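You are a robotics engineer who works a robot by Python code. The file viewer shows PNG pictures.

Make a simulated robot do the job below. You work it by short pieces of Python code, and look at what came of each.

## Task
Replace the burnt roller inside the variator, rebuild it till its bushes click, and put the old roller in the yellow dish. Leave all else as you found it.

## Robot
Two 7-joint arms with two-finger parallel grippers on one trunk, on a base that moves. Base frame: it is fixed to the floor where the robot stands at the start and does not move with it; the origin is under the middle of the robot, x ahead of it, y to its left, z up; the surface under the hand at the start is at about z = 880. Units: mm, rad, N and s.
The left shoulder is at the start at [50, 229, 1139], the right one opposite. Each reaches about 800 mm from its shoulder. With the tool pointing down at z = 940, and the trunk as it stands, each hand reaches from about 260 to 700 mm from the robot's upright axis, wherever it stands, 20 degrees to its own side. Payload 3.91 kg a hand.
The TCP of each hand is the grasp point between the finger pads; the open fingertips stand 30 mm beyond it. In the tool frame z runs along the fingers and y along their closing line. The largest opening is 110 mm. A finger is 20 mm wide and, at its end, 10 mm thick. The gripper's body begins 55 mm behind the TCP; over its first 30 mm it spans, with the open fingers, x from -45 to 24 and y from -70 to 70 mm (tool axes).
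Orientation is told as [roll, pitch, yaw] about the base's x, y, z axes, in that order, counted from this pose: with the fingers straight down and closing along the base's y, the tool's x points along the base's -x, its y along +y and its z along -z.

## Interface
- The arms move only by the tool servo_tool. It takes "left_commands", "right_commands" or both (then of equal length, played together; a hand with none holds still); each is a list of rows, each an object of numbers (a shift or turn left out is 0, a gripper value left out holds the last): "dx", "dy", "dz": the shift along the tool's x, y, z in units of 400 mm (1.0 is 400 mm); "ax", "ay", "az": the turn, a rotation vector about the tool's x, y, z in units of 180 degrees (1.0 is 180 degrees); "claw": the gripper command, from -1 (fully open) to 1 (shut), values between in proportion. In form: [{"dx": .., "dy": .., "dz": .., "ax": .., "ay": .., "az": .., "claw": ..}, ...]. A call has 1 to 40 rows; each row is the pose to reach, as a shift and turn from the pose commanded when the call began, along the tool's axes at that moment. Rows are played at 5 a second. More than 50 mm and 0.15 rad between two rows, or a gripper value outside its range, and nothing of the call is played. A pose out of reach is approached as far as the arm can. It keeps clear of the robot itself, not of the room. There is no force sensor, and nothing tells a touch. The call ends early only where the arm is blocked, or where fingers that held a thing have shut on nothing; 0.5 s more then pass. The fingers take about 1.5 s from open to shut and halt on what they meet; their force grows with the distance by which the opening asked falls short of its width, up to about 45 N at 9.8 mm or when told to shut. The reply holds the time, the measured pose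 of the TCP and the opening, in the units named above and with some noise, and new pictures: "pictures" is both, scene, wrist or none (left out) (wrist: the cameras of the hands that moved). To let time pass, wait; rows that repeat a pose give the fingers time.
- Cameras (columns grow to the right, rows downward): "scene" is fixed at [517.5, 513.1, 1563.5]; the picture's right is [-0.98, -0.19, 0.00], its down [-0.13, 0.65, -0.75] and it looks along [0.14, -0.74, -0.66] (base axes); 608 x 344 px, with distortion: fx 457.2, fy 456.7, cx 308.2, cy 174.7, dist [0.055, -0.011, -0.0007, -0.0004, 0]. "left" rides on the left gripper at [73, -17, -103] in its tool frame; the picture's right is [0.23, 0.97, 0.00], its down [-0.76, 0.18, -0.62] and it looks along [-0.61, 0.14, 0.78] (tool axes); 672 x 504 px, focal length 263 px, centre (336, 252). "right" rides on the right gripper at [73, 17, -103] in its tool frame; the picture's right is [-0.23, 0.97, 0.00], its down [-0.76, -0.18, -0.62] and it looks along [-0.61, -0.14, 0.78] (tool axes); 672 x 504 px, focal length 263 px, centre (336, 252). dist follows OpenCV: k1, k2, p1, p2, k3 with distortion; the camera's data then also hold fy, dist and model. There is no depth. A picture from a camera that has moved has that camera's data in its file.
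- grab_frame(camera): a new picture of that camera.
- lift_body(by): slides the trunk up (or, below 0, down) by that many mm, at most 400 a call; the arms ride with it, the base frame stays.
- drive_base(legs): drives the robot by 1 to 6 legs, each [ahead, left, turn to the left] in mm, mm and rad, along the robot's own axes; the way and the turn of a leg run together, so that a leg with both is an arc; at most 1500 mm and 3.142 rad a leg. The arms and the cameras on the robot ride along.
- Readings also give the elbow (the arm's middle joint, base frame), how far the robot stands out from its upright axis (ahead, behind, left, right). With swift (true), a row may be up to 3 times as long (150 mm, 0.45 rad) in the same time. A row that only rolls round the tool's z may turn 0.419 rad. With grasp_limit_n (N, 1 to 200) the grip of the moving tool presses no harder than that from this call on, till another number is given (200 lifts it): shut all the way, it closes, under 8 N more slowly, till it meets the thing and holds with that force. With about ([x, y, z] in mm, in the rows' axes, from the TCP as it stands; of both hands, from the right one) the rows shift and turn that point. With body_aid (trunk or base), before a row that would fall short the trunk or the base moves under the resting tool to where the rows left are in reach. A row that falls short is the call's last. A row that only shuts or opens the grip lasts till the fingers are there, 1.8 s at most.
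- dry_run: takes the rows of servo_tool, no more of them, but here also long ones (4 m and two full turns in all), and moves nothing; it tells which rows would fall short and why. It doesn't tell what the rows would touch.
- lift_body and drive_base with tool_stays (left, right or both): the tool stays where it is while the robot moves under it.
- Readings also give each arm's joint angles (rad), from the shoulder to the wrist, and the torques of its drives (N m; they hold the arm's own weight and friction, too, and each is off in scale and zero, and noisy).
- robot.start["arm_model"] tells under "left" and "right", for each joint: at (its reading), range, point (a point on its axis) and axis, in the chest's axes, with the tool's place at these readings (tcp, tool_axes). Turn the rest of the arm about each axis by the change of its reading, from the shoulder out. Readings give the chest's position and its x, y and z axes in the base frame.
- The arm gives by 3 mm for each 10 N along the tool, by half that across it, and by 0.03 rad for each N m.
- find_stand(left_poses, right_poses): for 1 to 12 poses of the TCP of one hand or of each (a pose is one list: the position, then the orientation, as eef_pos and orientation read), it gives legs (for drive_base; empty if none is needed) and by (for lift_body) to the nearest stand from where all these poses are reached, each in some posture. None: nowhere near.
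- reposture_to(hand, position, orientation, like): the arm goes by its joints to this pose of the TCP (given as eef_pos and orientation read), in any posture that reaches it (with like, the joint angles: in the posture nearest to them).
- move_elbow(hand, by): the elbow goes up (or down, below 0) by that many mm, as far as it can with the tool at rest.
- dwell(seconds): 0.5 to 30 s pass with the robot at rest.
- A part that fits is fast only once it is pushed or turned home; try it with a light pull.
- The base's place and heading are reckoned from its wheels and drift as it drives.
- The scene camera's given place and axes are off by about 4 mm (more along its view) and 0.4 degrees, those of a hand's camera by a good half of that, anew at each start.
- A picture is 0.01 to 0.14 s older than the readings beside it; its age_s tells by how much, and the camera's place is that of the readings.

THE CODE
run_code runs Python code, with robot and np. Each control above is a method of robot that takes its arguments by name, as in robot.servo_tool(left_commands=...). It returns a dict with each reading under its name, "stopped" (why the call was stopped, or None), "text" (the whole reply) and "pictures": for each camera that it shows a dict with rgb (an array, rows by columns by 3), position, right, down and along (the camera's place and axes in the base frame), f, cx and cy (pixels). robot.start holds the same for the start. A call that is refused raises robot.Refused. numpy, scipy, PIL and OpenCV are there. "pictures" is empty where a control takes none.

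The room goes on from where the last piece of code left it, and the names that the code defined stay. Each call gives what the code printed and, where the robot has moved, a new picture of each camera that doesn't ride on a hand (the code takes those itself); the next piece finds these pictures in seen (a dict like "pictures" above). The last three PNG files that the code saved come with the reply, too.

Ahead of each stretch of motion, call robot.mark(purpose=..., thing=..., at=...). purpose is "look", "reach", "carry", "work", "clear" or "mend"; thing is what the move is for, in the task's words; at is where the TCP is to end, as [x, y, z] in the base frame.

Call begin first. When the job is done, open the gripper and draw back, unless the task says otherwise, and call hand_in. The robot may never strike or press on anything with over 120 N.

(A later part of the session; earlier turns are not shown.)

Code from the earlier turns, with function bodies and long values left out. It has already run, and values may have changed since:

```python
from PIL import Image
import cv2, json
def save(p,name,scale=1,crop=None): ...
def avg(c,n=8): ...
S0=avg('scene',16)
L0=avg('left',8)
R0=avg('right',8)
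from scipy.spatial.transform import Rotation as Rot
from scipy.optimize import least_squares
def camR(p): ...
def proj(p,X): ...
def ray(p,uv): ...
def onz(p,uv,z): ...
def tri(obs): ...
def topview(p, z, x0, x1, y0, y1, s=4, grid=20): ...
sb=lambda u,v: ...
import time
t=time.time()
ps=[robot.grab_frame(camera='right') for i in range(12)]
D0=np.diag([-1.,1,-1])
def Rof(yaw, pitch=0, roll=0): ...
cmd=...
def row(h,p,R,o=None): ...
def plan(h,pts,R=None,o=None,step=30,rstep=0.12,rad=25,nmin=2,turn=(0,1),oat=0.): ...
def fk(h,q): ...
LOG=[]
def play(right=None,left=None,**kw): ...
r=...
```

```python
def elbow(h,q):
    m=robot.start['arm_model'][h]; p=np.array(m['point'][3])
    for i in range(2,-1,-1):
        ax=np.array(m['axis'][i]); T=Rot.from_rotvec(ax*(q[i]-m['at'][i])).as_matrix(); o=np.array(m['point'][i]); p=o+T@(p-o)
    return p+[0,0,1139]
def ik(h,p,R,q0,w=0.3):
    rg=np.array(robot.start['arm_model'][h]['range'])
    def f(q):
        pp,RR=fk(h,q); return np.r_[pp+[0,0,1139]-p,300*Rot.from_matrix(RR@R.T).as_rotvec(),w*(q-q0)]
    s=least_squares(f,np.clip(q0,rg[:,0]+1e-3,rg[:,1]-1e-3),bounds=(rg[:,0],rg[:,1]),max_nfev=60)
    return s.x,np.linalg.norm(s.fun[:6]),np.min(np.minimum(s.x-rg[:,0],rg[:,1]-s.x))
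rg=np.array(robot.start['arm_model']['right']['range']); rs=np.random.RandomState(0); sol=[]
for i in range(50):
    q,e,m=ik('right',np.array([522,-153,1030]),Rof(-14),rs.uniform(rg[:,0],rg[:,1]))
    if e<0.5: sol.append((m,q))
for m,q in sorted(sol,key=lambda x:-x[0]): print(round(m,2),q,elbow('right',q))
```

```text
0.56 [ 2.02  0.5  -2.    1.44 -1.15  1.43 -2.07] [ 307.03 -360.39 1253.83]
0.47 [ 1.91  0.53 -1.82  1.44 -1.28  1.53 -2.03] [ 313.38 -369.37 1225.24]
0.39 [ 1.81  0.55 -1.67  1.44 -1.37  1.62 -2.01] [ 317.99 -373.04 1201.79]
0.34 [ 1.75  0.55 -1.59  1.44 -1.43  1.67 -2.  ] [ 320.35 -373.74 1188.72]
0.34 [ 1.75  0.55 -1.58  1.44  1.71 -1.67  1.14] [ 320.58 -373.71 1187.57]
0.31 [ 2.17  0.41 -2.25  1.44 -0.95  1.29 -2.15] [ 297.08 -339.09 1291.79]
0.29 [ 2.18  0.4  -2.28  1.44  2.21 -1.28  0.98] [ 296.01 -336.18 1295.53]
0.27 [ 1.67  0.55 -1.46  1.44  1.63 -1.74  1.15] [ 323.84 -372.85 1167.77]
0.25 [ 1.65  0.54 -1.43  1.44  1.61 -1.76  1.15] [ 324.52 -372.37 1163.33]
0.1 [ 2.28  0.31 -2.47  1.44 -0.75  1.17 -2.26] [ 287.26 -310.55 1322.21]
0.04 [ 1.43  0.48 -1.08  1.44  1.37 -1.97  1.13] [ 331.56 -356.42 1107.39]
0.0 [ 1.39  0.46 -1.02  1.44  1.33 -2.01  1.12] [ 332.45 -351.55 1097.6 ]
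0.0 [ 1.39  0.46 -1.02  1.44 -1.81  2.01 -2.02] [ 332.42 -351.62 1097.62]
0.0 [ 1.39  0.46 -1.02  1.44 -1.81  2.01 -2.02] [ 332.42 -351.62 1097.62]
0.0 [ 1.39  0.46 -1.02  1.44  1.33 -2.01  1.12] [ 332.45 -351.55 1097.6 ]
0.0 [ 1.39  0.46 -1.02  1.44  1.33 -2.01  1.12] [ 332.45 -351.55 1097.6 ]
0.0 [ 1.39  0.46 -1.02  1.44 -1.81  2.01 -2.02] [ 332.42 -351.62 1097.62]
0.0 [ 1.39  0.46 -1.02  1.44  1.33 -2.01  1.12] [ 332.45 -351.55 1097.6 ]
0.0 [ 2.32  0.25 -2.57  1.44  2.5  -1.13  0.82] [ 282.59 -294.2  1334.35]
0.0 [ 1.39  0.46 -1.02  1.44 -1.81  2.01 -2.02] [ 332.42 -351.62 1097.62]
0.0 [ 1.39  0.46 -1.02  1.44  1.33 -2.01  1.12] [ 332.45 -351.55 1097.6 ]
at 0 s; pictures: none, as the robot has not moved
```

```python
qg=np.array([2.02,0.5,-2.,1.44,-1.15,1.43,-2.07])
for p,y in [((522,-153,1030),-14),((522,-153,962),-14),((597,-133,962),16),((597,-133,1010),16),((579,-208,962),-40),((579,-208,962),76),((608,-333,935),-14),((608,-333,1020),-14),((585,-450,925),-14),((570,-440,925),-14),((445,-388,920),-14),((445,-388,920),76),((445,-388,920),-104),((479,-150,920),-14)]:
    q,e,m=ik('right',np.array(p),Rof(y),qg); print(p,y,q,round(e,2),round(m,2))
q0=np.array(robot.start['right_joint angles'])
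for t in np.linspace(0,1,11):
    q=q0+t*(qg-q0); p,R=fk('right',q); print(round(t,1),p+[0,0,1139],R[:,2],elbow('right',q))
print(robot.dry_run(left_commands=[row('left',(416,90,1101),Rof(0))])['text'])
```

```text
(522, -153, 1030) -14 [ 2.02  0.5  -2.    1.44 -1.15  1.43 -2.07] 0.0 0.56
(522, -153, 962) -14 [ 1.91  0.5  -2.05  1.48 -1.23  1.3  -2.04] 0.0 0.51
(597, -133, 962) 16 [ 1.74  0.29 -1.88  0.99 -1.29  1.44 -2.76] 0.0 0.24
(597, -133, 1010) 16 [ 1.84  0.28 -1.92  0.97 -1.2   1.5  -2.79] 0.0 0.21
(579, -208, 962) -40 [ 1.87  0.47 -2.09  1.18 -1.17  1.34 -1.86] 0.0 0.48
(579, -208, 962) 76 [ 2.11  0.47 -2.4   1.8  -1.57  0.9  -3.  ] 146.3 0.0
(608, -333, 935) -14 [ 1.75  0.58 -2.06  0.89 -1.2   1.37 -2.66] 0.0 0.34
(608, -333, 1020) -14 [ 1.88  0.56 -2.04  0.85 -1.18  1.53 -2.68] 0.0 0.32
(585, -450, 925) -14 [ 1.72  0.74 -2.07  0.78 -1.2   1.38 -2.92] 0.0 0.08
(570, -440, 925) -14 [ 1.77  0.8  -2.1   0.94 -1.23  1.35 -2.83] 0.0 0.17
(445, -388, 920) -14 [ 1.99  1.17 -2.2   1.73 -1.44  1.31 -2.41] 0.0 0.37
(445, -388, 920) 76 [ 2.15  0.93 -2.57  2.14 -1.9   1.05 -3.  ] 152.91 0.0
(445, -388, 920) -104 [ 2.04  1.15 -2.26  1.73 -1.42  1.29 -0.84] 0.0 0.31
(479, -150, 920) -14 [ 1.89  0.55 -2.1   1.68 -1.32  1.2  -1.89] 0.0 0.46
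0.0 [ 374.59 -301.22 1073.7 ] [-0.  0. -1.] [ 132.43 -472.17 1313.88]
0.1 [ 374.05 -361.03 1076.74] [ 0.07  0.12 -0.99] [  85.46 -503.48 1280.11]
0.2 [ 372.09 -396.8  1059.74] [ 0.12  0.27 -0.96] [  58.59 -525.46 1231.44]
0.3 [ 378.92 -403.52 1030.59] [ 0.15  0.41 -0.9 ] [  56.1  -537.19 1177.64]
0.4 [ 397.21 -381.6  1000.97] [ 0.13  0.54 -0.83] [  77.77 -538.27 1129.4 ]
0.5 [ 422.57 -336.93  980.36] [ 0.07  0.63 -0.78] [ 118.98 -528.88 1096.31]
0.6 [ 447.68 -279.71  972.25] [-0.02  0.65 -0.76] [ 171.62 -509.73 1085.08]
0.7 [ 467.67 -222.43  974.54] [-0.1  0.6 -0.8] [ 225.75 -481.94 1098.47]
0.8 [ 483.35 -177.14  983.7 ] [-0.14  0.46 -0.87] [ 271.35 -446.94 1134.96]
0.9 [ 500.09 -152.85 1000.15] [-0.11  0.26 -0.96] [ 300.1  -406.3  1189.26]
1.0 [ 522.58 -153.43 1031.23] [ 0.    0.01 -1.  ] [ 306.56 -361.62 1253.45]
every row is in reach
at 0 s; pictures: scene
```

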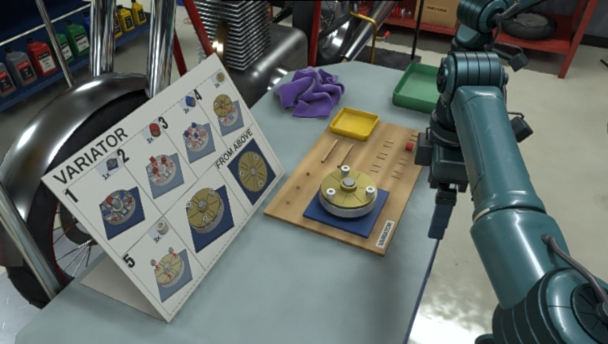

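```python
GP=np.array([[x,y,30] for x in(-10,10) for y in(-65,65)]+[[x,y,-55] for x in(-45,24) for y in(-75,75)]+[[90,17,-90]])
for pe in [(515,-160,1060),(510,-160,1075),(500,-170,1090)]:
    qe,e,m=ik('right',np.array(pe),Rof(-14),qg); print(pe,qe,m)
    for t in np.linspace(0.3,1,8):
        p,R=fk('right',q0+t*(qe-q0)); G=p+[0,0,1139]+GP@R.T; print('  ',round(t,1),p+[0,0,1139],'low',G[G[:,2].argmin()],'maxy',G[:,1].max().round())
```

```text
(515, -160, 1060) [ 2.07  0.52 -1.98  1.45 -1.12  1.49 -2.08] 0.5182516306557754
   0.3 [ 376.74 -402.96 1037.95] low [ 357.83 -444.95  982.24] maxy -336.0
   0.4 [ 394.71 -381.86 1011.34] low [ 373.4  -414.7   950.57] maxy -317.0
   0.5 [ 419.87 -338.67  993.88] low [ 397.69 -366.48  930.95] maxy -273.0
   0.6 [ 444.86 -283.33  988.93] low [ 423.16 -311.7   926.09] maxy -216.0
   0.7 [ 464.72 -227.85  994.36] low [ 445.42 -262.29  933.81] maxy -158.0
   0.8 [ 479.99 -183.81 1006.69] low [ 465.2  -228.29  951.65] maxy -112.0
   0.9 [ 495.43 -159.91 1026.27] low [ 486.04 -215.74  981.32] maxy -89.0
   1.0 [ 515. -160. 1060.] low [ 508.98 -225.49 1030.  ] maxy -81.0
(510, -160, 1075) [ 2.1   0.52 -1.97  1.46 -1.11  1.52 -2.07] 0.49082292170393127
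   0.3 [ 375.84 -402.11 1041.79] low [ 357.2  -444.13  986.  ] maxy -335.0
   0.4 [ 393.73 -381.14 1016.85] low [ 372.84 -414.    955.95] maxy -316.0
   0.5 [ 418.78 -338.36 1001.2 ] low [ 397.15 -366.2   938.11] maxy -273.0
   0.6 [ 443.58 -283.57  998.1 ] low [ 422.52 -311.99  935.07] maxy -216.0
   0.7 [ 463.1  -228.58 1005.32] low [ 444.48 -263.09  944.59] maxy -159.0
   0.8 [ 477.77 -184.75 1019.3 ] low [ 463.62 -229.29  964.16] maxy -113.0
   0.9 [ 492.18 -160.61 1040.31] low [ 483.19 -216.49  995.35] maxy -89.0
   1.0 [ 510. -160. 1075.] low [ 503.98 -225.49 1045.  ] maxy -81.0
(500, -170, 1090) [ 2.14  0.56 -1.97  1.49 -1.1   1.55 -2.07] 0.46152557898911906
   0.3 [ 373.   -401.08 1046.99] low [ 354.91 -443.89  991.63] maxy -334.0
   0.4 [ 389.88 -381.21 1024.23] low [ 369.74 -415.08  963.63] maxy -315.0
   0.5 [ 413.96 -340.32 1010.53] low [ 393.32 -369.25  947.58] maxy -274.0
   0.6 [ 437.99 -287.89 1009.05] low [ 418.13 -317.3   946.07] maxy -220.0
   0.7 [ 456.98 -235.21 1017.66] low [ 439.63 -270.48  957.  ] maxy -165.0
   0.8 [ 471.07 -193.19 1032.93] low [ 458.02 -238.21  977.9 ] maxy -121.0
   0.9 [ 484.35 -170.14 1055.  ] low [ 476.03 -226.23 1010.16] maxy -99.0
   1.0 [ 500. -170. 1090.] low [ 493.98 -235.49 1060.  ] maxy -91.0
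at 0 s; pictures: none, as the robot has not moved
```

```python
robot.mark(purpose='clear',thing='room over the variator',at=[416,90,1101])
r=play(left=plan('left',[(416.2,90,1101)],step=35))
robot.mark(purpose='reach',thing='first bush',at=[510,-160,1075])
qe,e,m=ik('right',np.array([510,-160,1075]),Rof(-14),qg)
r=robot.reposture_to(hand='right',position=[510,-160,1075],orientation=[0,0,float(np.radians(-14))],like=[float(x) for x in qe])
print(r['text'])
cmd['right']['p']=np.array([510.,-160,1075]); cmd['right']['R']=Rof(-14)
V={}
def snap(name,h='right',n=6):
    p=avg(h,n); p['cp']=cmd[h]['p'].copy(); p['cR']=cmd[h]['R'].copy(); p['h']=h; V[name]=p; return p
save(snap('r1'),'a.png',2); save(snap('l1','left'),'b.png',2)
```

```text
left cmd [ 416.2   90.  1101. ] meas-cmd [0.7 0.6 0.8] fk-cmd [ 0.38  0.07 -0.75] ori [-0.06 -0.11  0.  ] open 110.2
   q [1.859, 0.518, -1.442, 1.758, -1.269, 1.784, -1.854] tau [12.86, 0.42, 5.92, -0.79, 0.02, 0.12, 0.12]
   t 1.3 stopped None chest [-0.9, -0.7, 1138.3] [-359.0, 144.0]
clock: 6.5
left_eef_pos: [416.6, 90.5, 1102.1]
left_orientation: [0.0, 0.0, 0.0]
left_opening: 110.2
left_joint angles: [1.862, 0.517, -1.442, 1.756, -1.265, 1.787, -1.854]
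left_joint torques: [11.98, -0.21, 5.86, -1.42, -0.06, 0.01, 0.13]
left_elbow: [316.8, 363.1, 1218.9]
right_eef_pos: [510.1, -160.1, 1075.2]
right_orientation: [-0.002, -0.002, -0.244]
right_opening: 110.0
right_joint angles: [2.112, 0.52, -1.99, 1.456, -1.096, 1.51, -2.077]
right_joint torques: [14.36, -1.56, 5.55, -2.51, -0.03, -0.08, -0.01]
right_elbow: [290.4, -368.3, 1274.4]
trunk travel left (down, up): [-359.0, 144.0]
robot x, y, heading: [-0.5, -2.1, 0.004]
stands out: [558.0, 295.0, 426.0, 440.0]
chest position: [-0.2, -0.6, 1137.5]
chest axes: [[1.0, 0.0, 0.0001], [0.0, 1.0, 0.0001], [-0.0001, -0.0001, 1.0]]
at 7 s; pictures: scene, a.png, b.png
```

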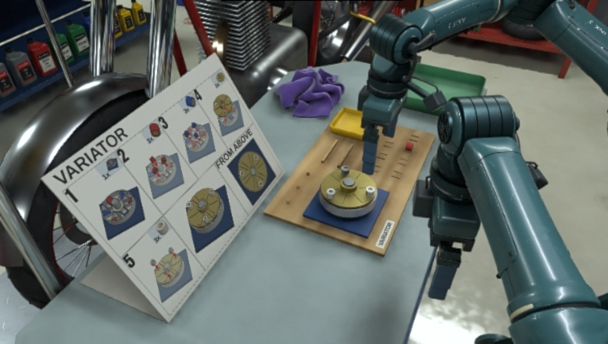

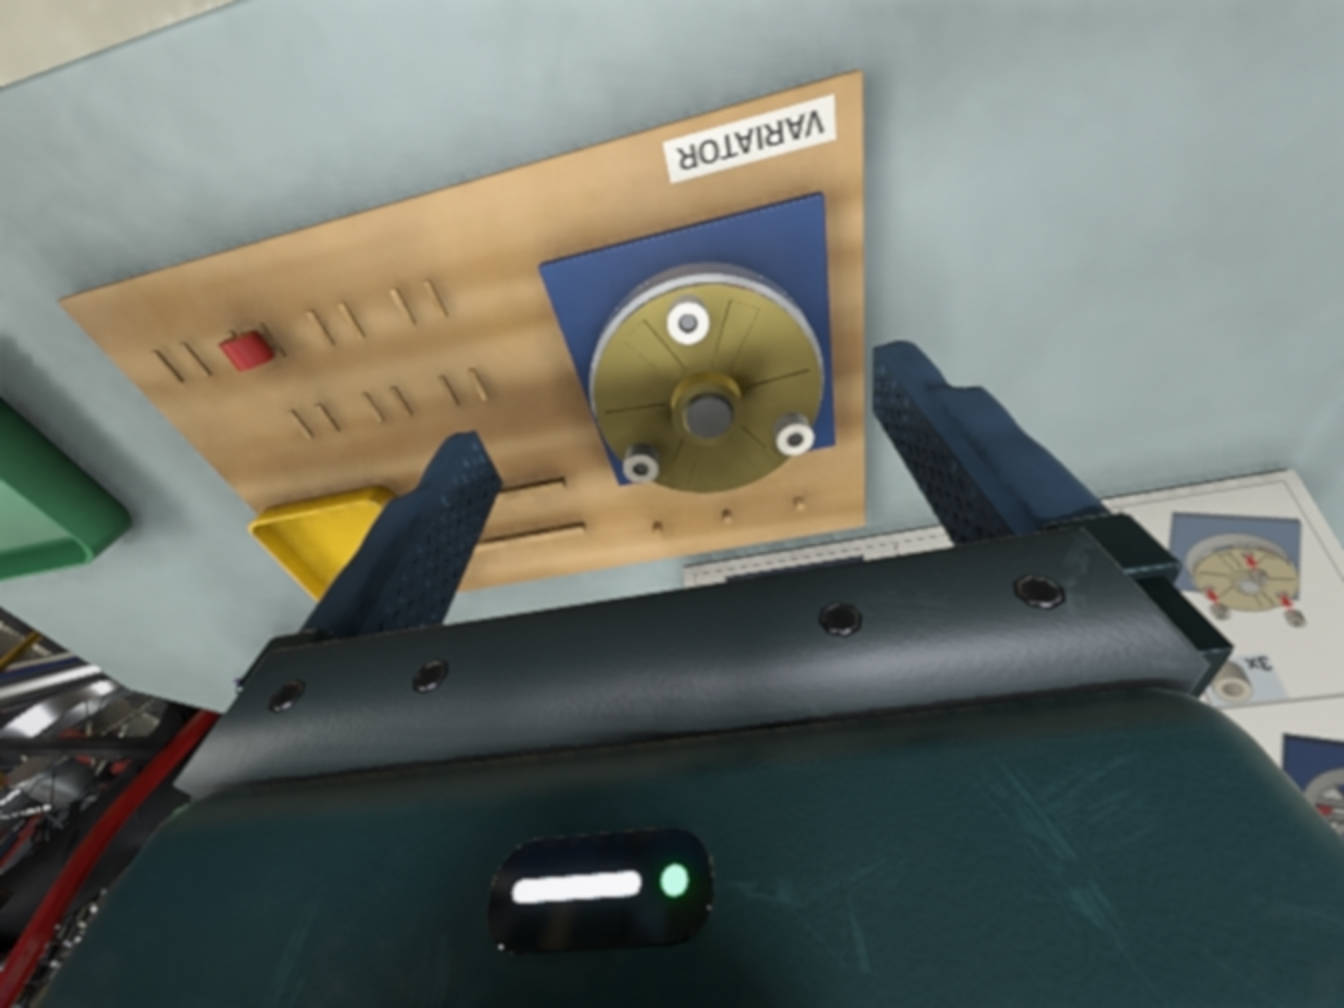

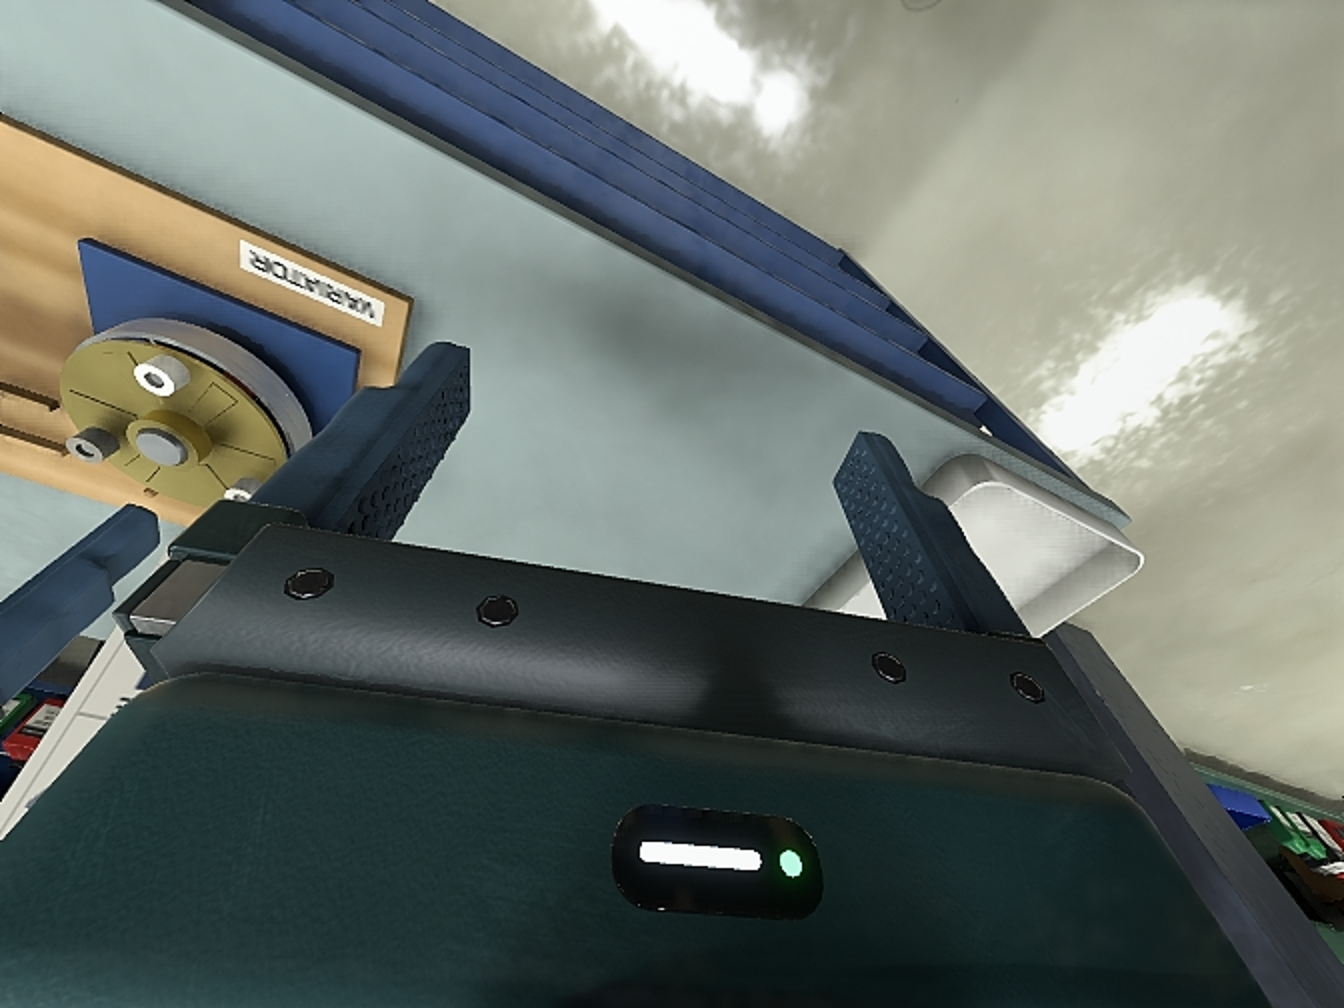

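```python
def zoom(p,name,box,s=8,tick=10,pts=None,gamma=1.0):
    a=255*(np.clip(np.asarray(p['rgb'],float),0,255)/255)**gamma
    im=np.array(Image.fromarray(a.astype(np.uint8)).crop(box).resize(((box[2]-box[0])*s,(box[3]-box[1])*s),Image.BICUBIC))
    for u in range(-(-box[0]//tick)*tick,box[2],tick):
        cv2.line(im,((u-box[0])*s,0),((u-box[0])*s,6),(255,0,0),1); cv2.putText(im,str(u),((u-box[0])*s-12,18),0,0.4,(255,0,0),1)
    for v in range(-(-box[1]//tick)*tick,box[3],tick):
        cv2.line(im,(0,(v-box[1])*s),(6,(v-box[1])*s),(255,0,0),1); cv2.putText(im,str(v),(8,(v-box[1])*s+4),0,0.4,(255,0,0),1)
    if pts is not None:
        for u,v in np.reshape(pts,(-1,2)): cv2.circle(im,(int((u-box[0])*s),int((v-box[1])*s)),1,(255,0,255),-1)
    Image.fromarray(im).save(name)
r1=V['r1']; l1=V['l1']
print('C',tri([(r1,(688/2,323/2)),(l1,(154/2,377/2))]))
print('B',tri([(r1,(640/2,468/2)),(l1,(85/2,450/2))]))
print('shaft',tri([(r1,(709/2,417/2)),(l1,(157/2,447/2))]))
print('A',tri([(r1,(795/2,440/2)),(L0,(415/2,527/2))]))
print('corner',tri([(r1,(861/2,71/2)),(R0,(1138/2,350/2))]))
print('corner2',tri([(r1,(60/2,301/2)),(R0,(394/2,340/2))]))
print('blue',tri([(r1,(540/2,267/2)),(R0,(846/2,419/2))]))
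print('blue',tri([(r1,(823/2,195/2)),(R0,(1078/2,423/2))]))
zoom(r1,'a.png',(280,120,430,260),8); zoom(l1,'b.png',(20,145,170,265),8)
```

```text
C (array([ 516.72, -156.33,  954.6 ]), [array([-0.9, -0.8]), array([0.6, 1. ])])
B (array([ 574.13, -211.07,  953.89]), [array([-0.1, -0.1]), array([0.1, 0.1])])
shaft (array([ 559.63, -166.39,  958.67]), [array([-0.8, -0.8]), array([0.4, 1. ])])
A (array([ 595.02, -135.05,  951.35]), [array([-1.1, -0.7]), array([0.5, 0.9])])
corner (array([476.42, -52.47, 888.74]), [array([-0.,  0.]), array([ 0., -0.])])
corner2 (array([ 375.29, -463.3 ,  886.11]), [array([-0. ,  0.4]), array([ 0.1, -0.3])])
blue (array([ 477.95, -217.63,  897.75]), [array([-0.1,  0.5]), array([ 0.2, -0.3])])
blue (array([511.17, -82.35, 900.02]), [array([-0.2,  0.4]), array([ 0.2, -0.2])])
at 7 s; pictures: a.png, b.png
```

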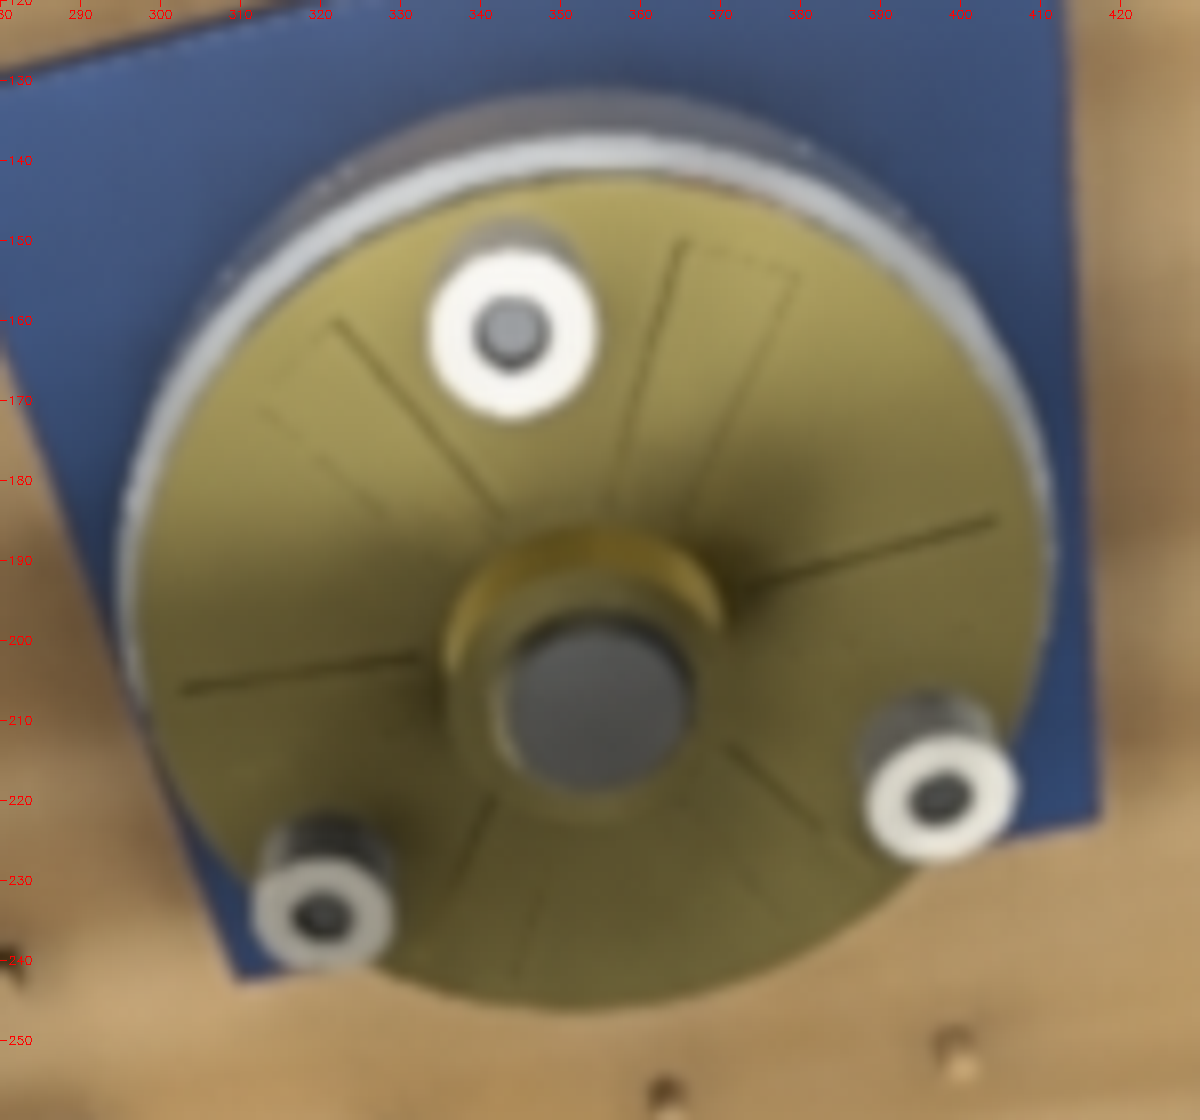

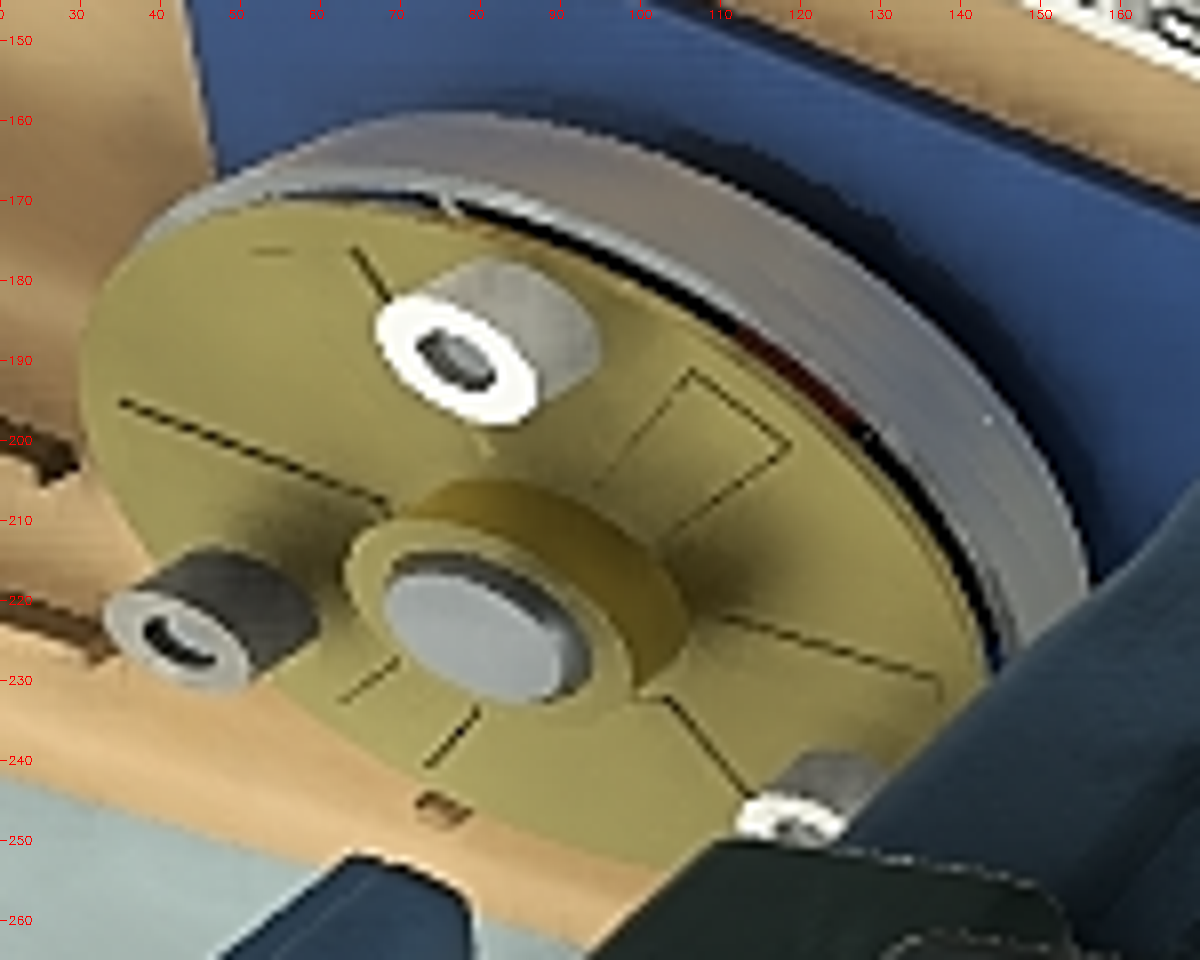

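```python
S1=avg('scene',8)
robot.mark(purpose='reach',thing='first bush',at=[517,-156,1003])
r=play(right=plan('right',[(517,-156,1003)],o=40,step=20))
save(snap('r2'),'a.png',2); snap('l2','left'); zoom(V['l2'],'b.png',(0,130,200,290),6); S2=avg('scene',8)
zoom(V['r2'],'c.png',(270,150,430,290),8,gamma=0.6)
```

```text
right cmd [ 517. -156. 1003.] meas-cmd [-0.2 -0.2  0.7] fk-cmd [-0.29  0.12 -1.16] ori [ -0.17   0.   -14.04] open 40.4
   q [1.993, 0.511, -2.039, 1.489, -1.178, 1.37, -2.047] tau [14.81, -0.87, 5.45, -1.79, 0.05, -0.1, -0.04]
   t 8.0 stopped None chest [0.2, 0.2, 1139.4] [-359.0, 144.0]
at 8 s; pictures: scene, a.png, b.png, c.png
```

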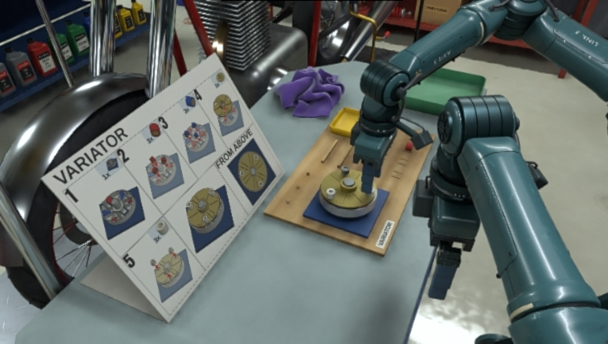

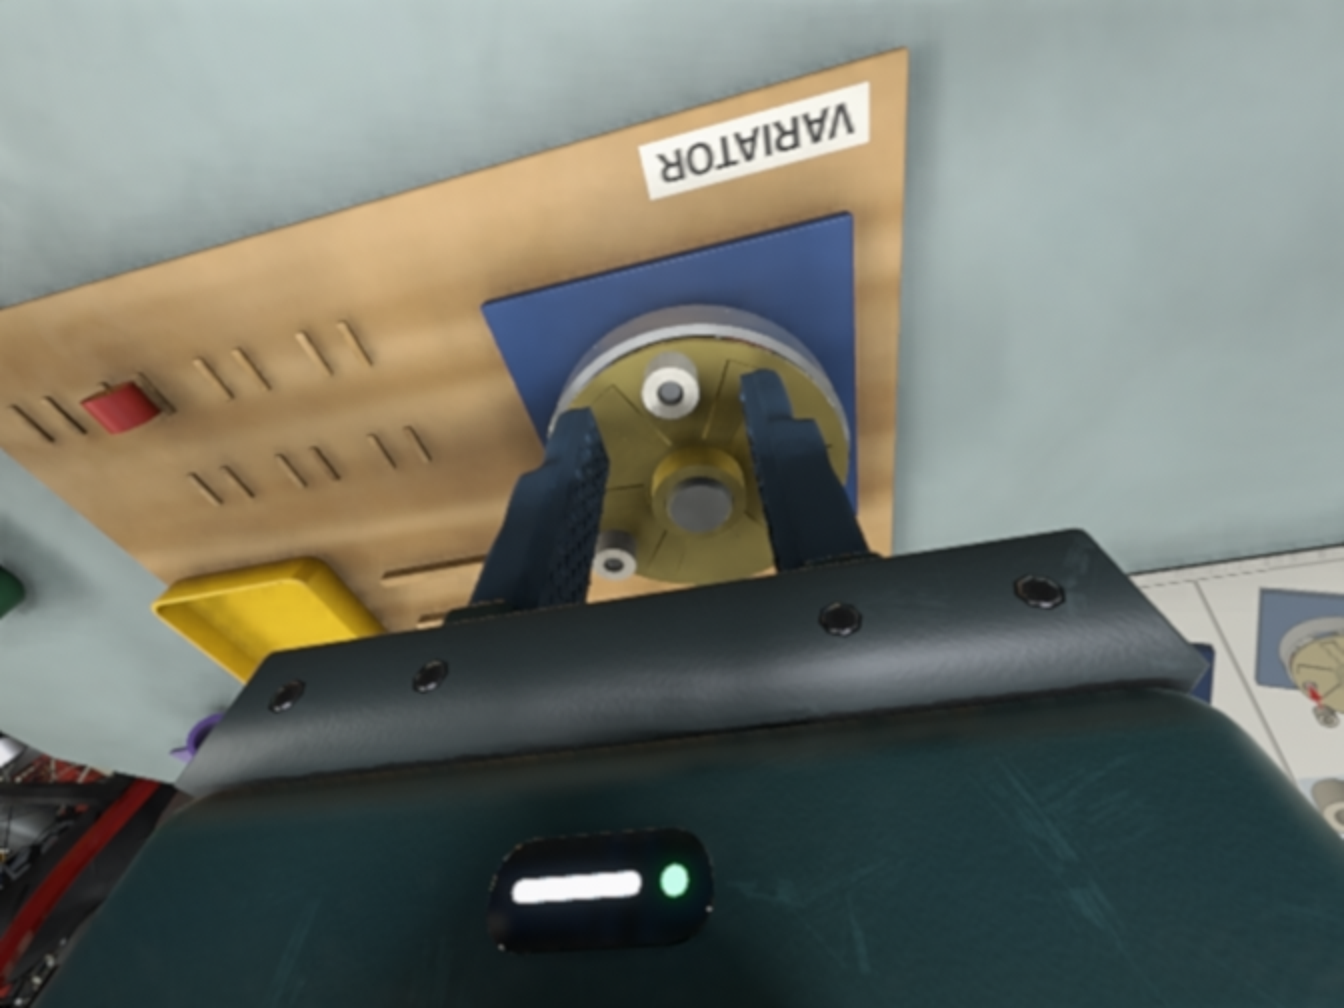

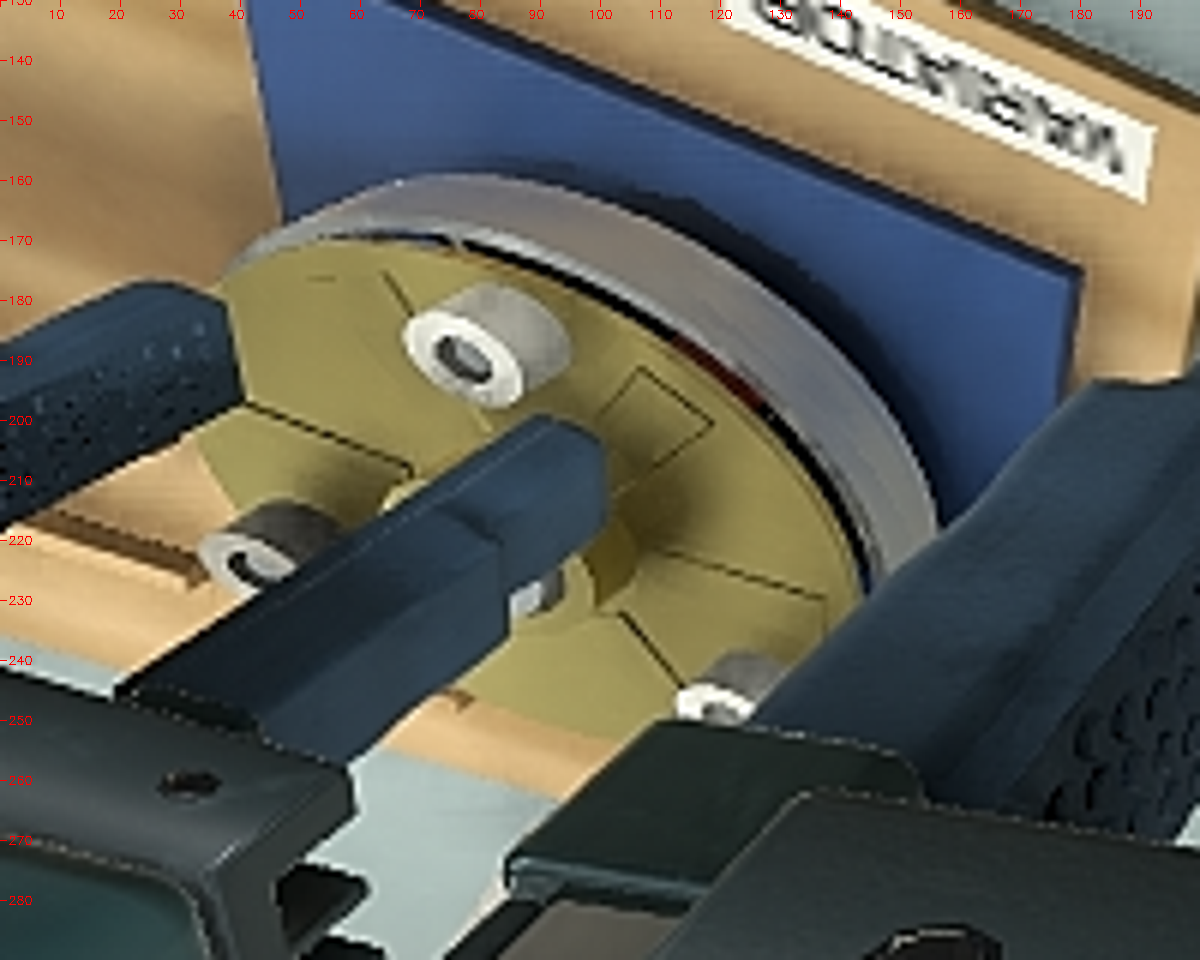

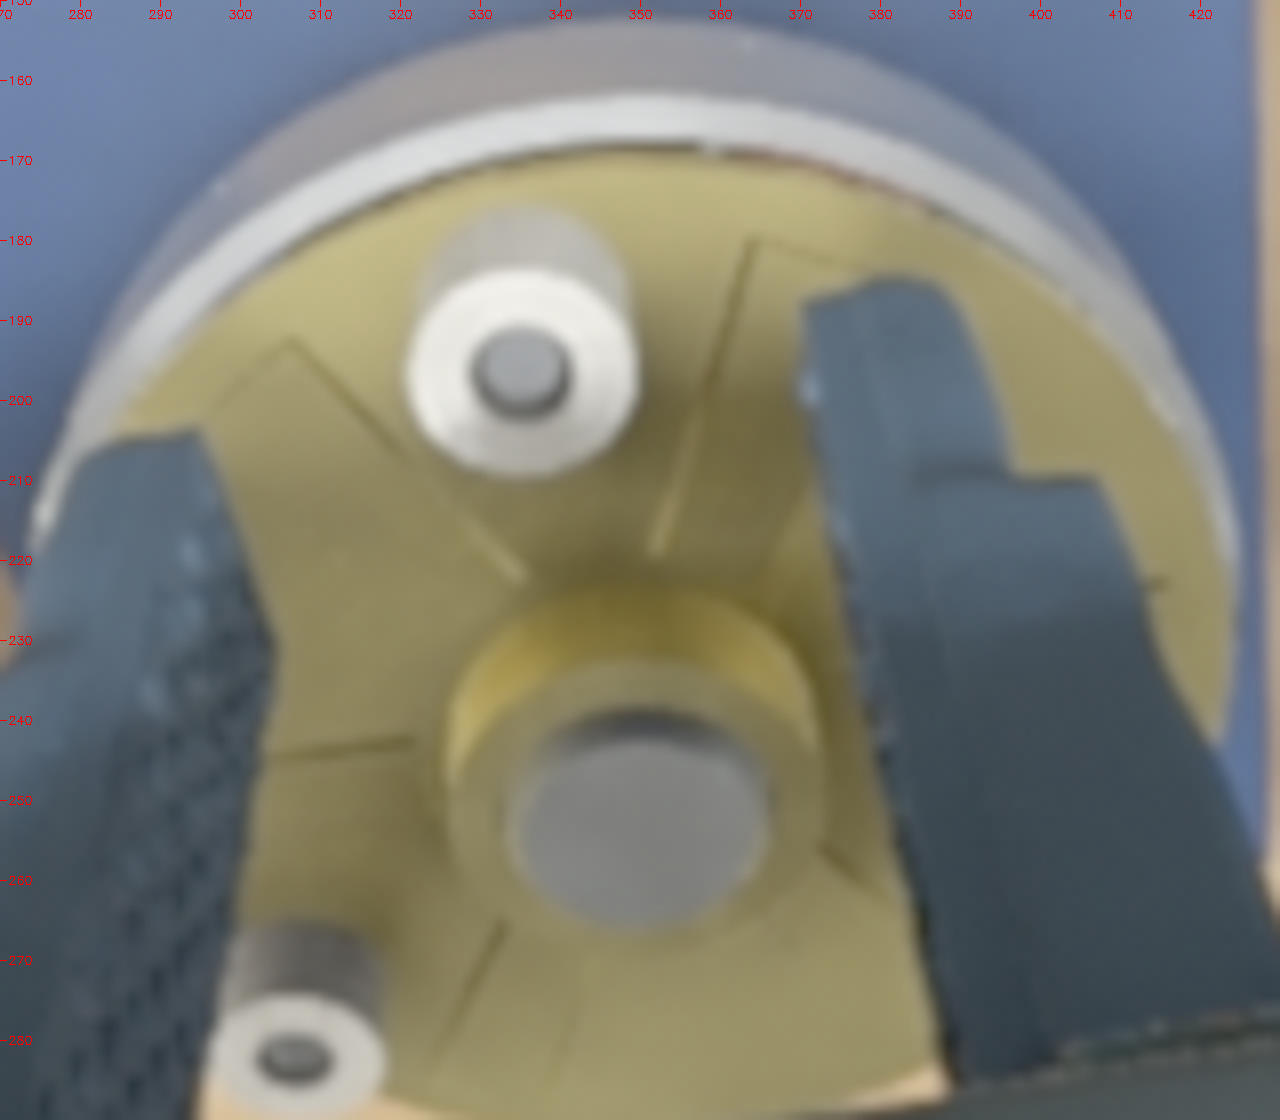

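```python
MN={'right':(np.array([73.,17,-103]),np.array([[-0.2281,0.9736,0],[-0.7613,-0.1784,-0.6235],[-0.6070,-0.1422,0.7819]])),
    'left':(np.array([73.,-17,-103]),np.array([[0.2281,0.9736,0],[-0.7613,0.1784,-0.6235],[-0.6070,0.1422,0.7819]]))}
r=LOG[-1][0]
for h,p in (('right',V['r2']),('left',V['l2'])):
    R=Rot.from_euler('xyz',r[h+'_orientation']).as_matrix()@D0
    print(R.T@(p['position']-r[h+'_eef_pos']),(camR(p)@R*100), p['cR'].T@(p['position']-p['cp']))
tc=dict(position=MN['right'][0],right=MN['right'][1][0],down=MN['right'][1][1],along=MN['right'][1][2],f=263.4,cx=336,cy=252)
tips=lambda o,w=10:np.array([[x,y,30] for x in(w,-w) for y in(-o/2,o/2)])
print(proj(tc,tips(40.4)),proj(tc,tips(110)))
zoom(V['r1'],'a.png',(205,200,275,270),12,pts=proj(tc,tips(110)),gamma=.7); zoom(V['r1'],'b.png',(415,155,485,225),12,pts=proj(tc,tips(110)),gamma=.7)
```

```text
[  73.15   17.27 -102.55] [[-22.69  97.39  -0.29]
 [-76.11 -17.91 -62.34]
 [-60.76 -13.92  78.19]] [  73.28   17.39 -103.2 ]
[  74.3   -18.   -101.45] [[ 22.82  97.36  -0.03]
 [-76.14  17.83 -62.33]
 [-60.68  14.25  78.2 ]] [  74.1  -17.4 -102.5]
[[296.99 201.43]
 [368.48 185.99]
 [307.48 230.39]
 [373.73 217.25]] [[239.72 213.79]
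 [434.89 171.66]
 [254.12 240.97]
 [434.89 205.12]]
at 8 s; pictures: a.png, b.png
```

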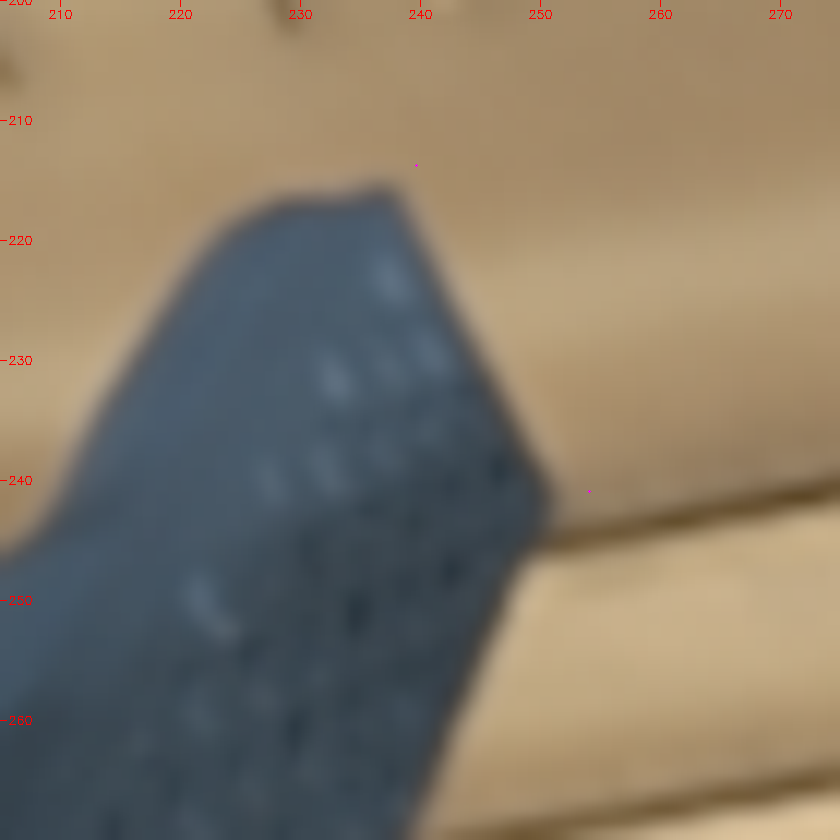

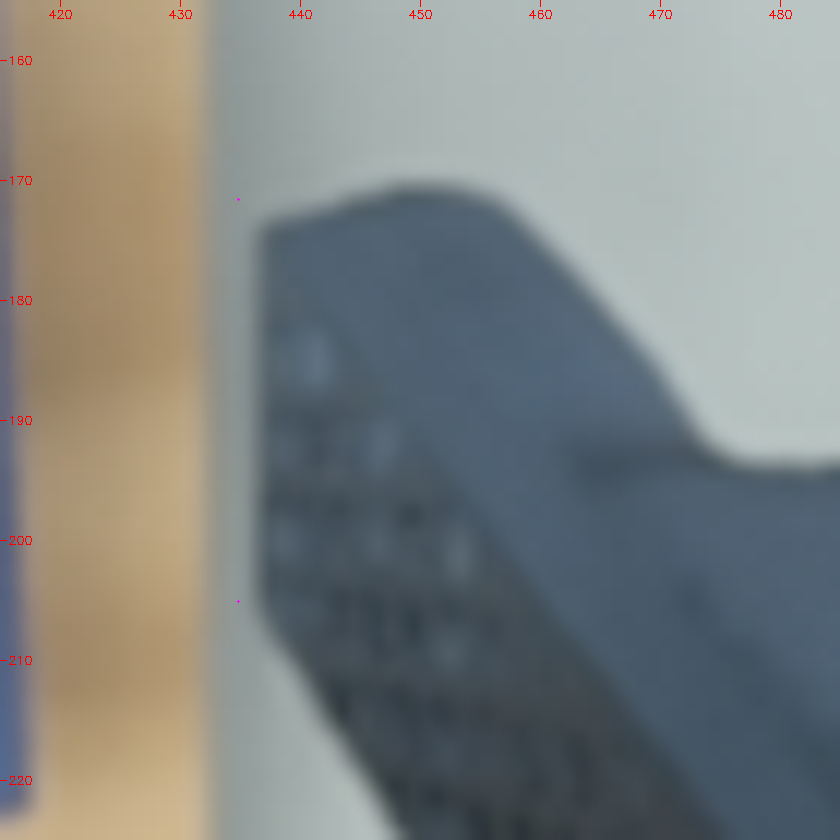

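```python
from scipy.ndimage import map_coordinates, gaussian_filter1d
for h in MN:
    u,s,vt=np.linalg.svd(MN[h][1]); MN[h]=(MN[h][0],u@vt)
R0.update(cp=np.array([374.5,-301.,1074.]),cR=Rof(0),h='right'); V['r0']=R0
L0.update(cp=np.array([416.2,-10.,1101.]),cR=Rof(0),h='left'); V['l0']=L0
S0['h']='scene'; V['s0']=S0
ME={'right':np.zeros(6),'left':np.zeros(6),'scene':np.zeros(6)}; VE={}
rv=lambda v:Rot.from_rotvec(np.asarray(v)/1000).as_matrix()
def toolcam(h,me=None):
    me=ME[h] if me is None else me; M=MN[h][1]@rv(me[3:]).T
    return dict(position=MN[h][0]+me[:3],right=M[0],down=M[1],along=M[2],f=263.4,cx=336,cy=252)
def cam(n,me=None,ve=None):
    p=V[n]; h=p['h']; me=ME[h] if me is None else me; ve=VE.get(n,np.zeros(6)) if ve is None else ve; q=dict(p)
    if h=='scene':
        M=camR(p)@rv(me[3:]).T; q['position']=p['position']+me[:3]
    else:
        R=rv(ve[3:])@p['cR']; q['position']=p['cp']+ve[:3]+R@(MN[h][0]+me[:3]); M=MN[h][1]@rv(me[3:]).T@R.T; q['tp']=p['cp']+ve[:3]; q['tR']=R
    q['right'],q['down'],q['along']=M; return q
z8=lambda b,u,v,s=8:(b[0]+u/s,b[1]+v/s)
OBS={'C':{'r1':z8((280,120),513,334),'r2':z8((270,150),522,373),'l1':z8((20,145),457,360),'s0':sb(807,624)},
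'B':{'r1':z8((280,120),323,917),'r2':z8((270,150),295,1058),'l1':z8((20,145),178,640),'s0':sb(633,477)},
'A':{'r1':z8((280,120),941,798),'l0':(207.5,263.5),'s0':sb(531,640)},
'S':{'r1':z8((280,120),596,709),'r2':z8((270,150),642,835),'l1':z8((20,145),477,637),'s0':sb(658,573)},
'La':{'r0':(558,181),'r1':(417,47),'r2':(434.5,40.5),'l0':(278.7,169.5),'l1':(192.6,151.3)},
'Lb':{'r0':(490,179),'r1':(331,71),'r2':(319,73.5),'l0':(216.5,141.5),'l1':(120,119.5)},
'Lc':{'r1':(335.3,91.5),'r2':(325,100),'l0':(213.5,155),'l1':(120,133.7)},
'Ld':{'r0':(550.5,194.5),'r1':(418,69.3),'r2':(434.5,70.5),'l0':(274.5,181.5),'l1':(191,164)},
'K1':{'r0':(569.5,175.5),'r1':(430.7,35.3),'r2':(453.5,24),'l0':(290.3,170),'l1':(207,150.5),'s0':sb(903,1080)},
'K2':{'r0':(196.5,170.5),'r1':(29.5,150.5)},
'K3':{'r1':(432.3,262.5),'s0':sb(58,787)},
'P1':{'r0':(539,211.5),'r1':(411.5,98),'r2':(425.7,107.5),'l0':(263,193.5),'l1':(178.5,176),'s0':sb(788,957)},
'P2':{'r0':(423.5,210),'r1':(269.7,134),'r2':(240.7,153.5),'l0':(141.7,144),'l1':(39,122),'s0':sb(940,646)},
'P3':{'r1':z8((280,120),1103,822),'l0':(236.5,266.7),'s0':sb(335,800)},
'P4':{'r1':z8((280,120),236,984)}}
def edge(img,uv,nrm,w=3,tang=1.0):
    ts=np.arange(-w-1,w+1.01,0.25); tg=np.array([-nrm[1],nrm[0]])
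    P=uv[None,None]+ts[:,None,None]*nrm+np.linspace(-tang,tang,3)[None,:,None]*tg-0.5
    pr=np.stack([map_coordinates(img[...,k],[P[...,1],P[...,0]],order=1,mode='nearest').mean(1) for k in range(3)],-1)
    g=np.linalg.norm(gaussian_filter1d(pr,2.2,axis=0,order=1,mode='nearest'),axis=1)*4
    i=4+np.argmax(g[4:-4])
    if g[i]<g[i-1] or g[i]<g[i+1]: return None,0
    return ts[i]+0.25*0.5*(g[i-1]-g[i+1])/(g[i-1]-2*g[i]+g[i+1]-1e-9),g[i]
def fitline(img,a,b,w=2.5,rng=(0.15,0.85)):
    a=np.array(a,float);b=np.array(b,float); d=(b-a)/np.linalg.norm(b-a); n=np.array([-d[1],d[0]]); P=[]
    for t in np.linspace(*rng,25):
        x=a+t*(b-a); e,g=edge(img,x,n,w)
        if e is not None: P.append(x+e*n)
    vx,vy,x0,y0=cv2.fitLine(np.array(P,np.float32),cv2.DIST_L1,0,0.001,0.001).ravel()
    return np.array([-vy,vx,vy*x0-vx*y0],float)
def quad(img,c,w=1.5):
    L=[fitline(img,c[i],c[(i+1)%4],w) for i in range(4)]; out=[]
    for i in range(4):
        x=np.cross(L[i-1],L[i]); out.append(x[:2]/x[2])
    return out
for n in ['r1','r2','l0','l1']:
    ks=['La','Lb','Lc','Ld']; c=[OBS[k][n] for k in ks]; q=quad(V[n]['rgb'],c); print(n,(np.array(q)-c).ravel())
    for k,x in zip(ks,q): OBS[k][n]=x
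def circ(c,r,n=60,a0=0,a1=360):
    a=np.radians(np.linspace(a0,a1,n,endpoint=False)); return np.array(c,float)+r*np.stack([np.cos(a),np.sin(a),0*a],-1)
def fitcirc(p,c,r,a0=0,a1=360,w=2,fixr=False,gmin=3,it=3):
    c=np.array(c,float)
    for k in range(it):
        U=proj(p,circ(c,r,60,a0,a1)); T=proj(p,circ(c,r,60,a0+.1,a1+.1))-U; P=[]
        for u,t in zip(U,T):
            n=np.array([-t[1],t[0]])/np.linalg.norm(t); e,g=edge(p['rgb'],u,n,w,0.5)
            if e is not None and g>gmin: P.append(onz(p,u+e*n,c[2])[:2])
        P=np.array(P)
        s=least_squares(lambda x:np.linalg.norm(P-x[:2],axis=1)-(r if fixr else x[2]),[c[0],c[1],r],loss='cauchy',f_scale=0.2)
        c[:2]=s.x[:2]; r=s.x[2]
    return c,r,np.median(np.abs(s.fun)),len(P)
for k in 'ABC':
    for n,uv in OBS[k].items():
        p=cam(n); c,r,e,m=fitcirc(p,onz(p,uv,952),9.8); print(k,n,c,round(r,2),round(e,2),m,proj(p,c)-uv); OBS[k][n]=proj(p,c)
```

```text
r1 [0.01 0.05 0.23 0.17 0.26 0.34 0.04 0.28]
r2 [ 0.12  0.03  0.12 -0.2   0.32  0.22  0.11  0.46]
l0 [ 0.11  1.01 -0.3   0.05 -0.01 -0.68  0.22  0.16]
l1 [-0.13  0.22  0.01  0.24  0.17  0.04 -0.44 -0.3 ]
A r1 [ 595.32 -134.56  952.  ] 9.08 0.08 60 [0.06 0.22]
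A l0 [ 595.48 -135.48  952.  ] 8.69 0.21 57 [0.11 0.77]
A s0 [ 596.56 -128.34  952.  ] 8.64 0.29 55 [0.15 0.08]
B r1 [ 575.61 -212.16  952.  ] 9.08 0.11 58 [-0.03  0.08]
B r2 [ 577.32 -213.92  952.  ] 9.04 0.08 58 [0.17 0.37]
B l1 [ 577.21 -213.87  952.  ] 8.56 0.12 48 [-0.03  0.39]
B s0 [ 578.06 -203.46  952.  ] 8.78 0.27 60 [ 0.08 -0.12]
C r1 [ 518.42 -156.59  952.  ] 8.99 0.04 60 [-0.03  0.19]
C r2 [ 519.21 -157.75  952.  ] 9.06 0.06 60 [0.05 0.41]
C l1 [ 520.4 -159.5  952. ] 8.73 0.09 60 [0.07 0.22]
C s0 [ 521.76 -149.25  952.  ] 8.9 0.31 59 [0.3  0.15]
at 8 s; pictures: none, as the robot has not moved
```

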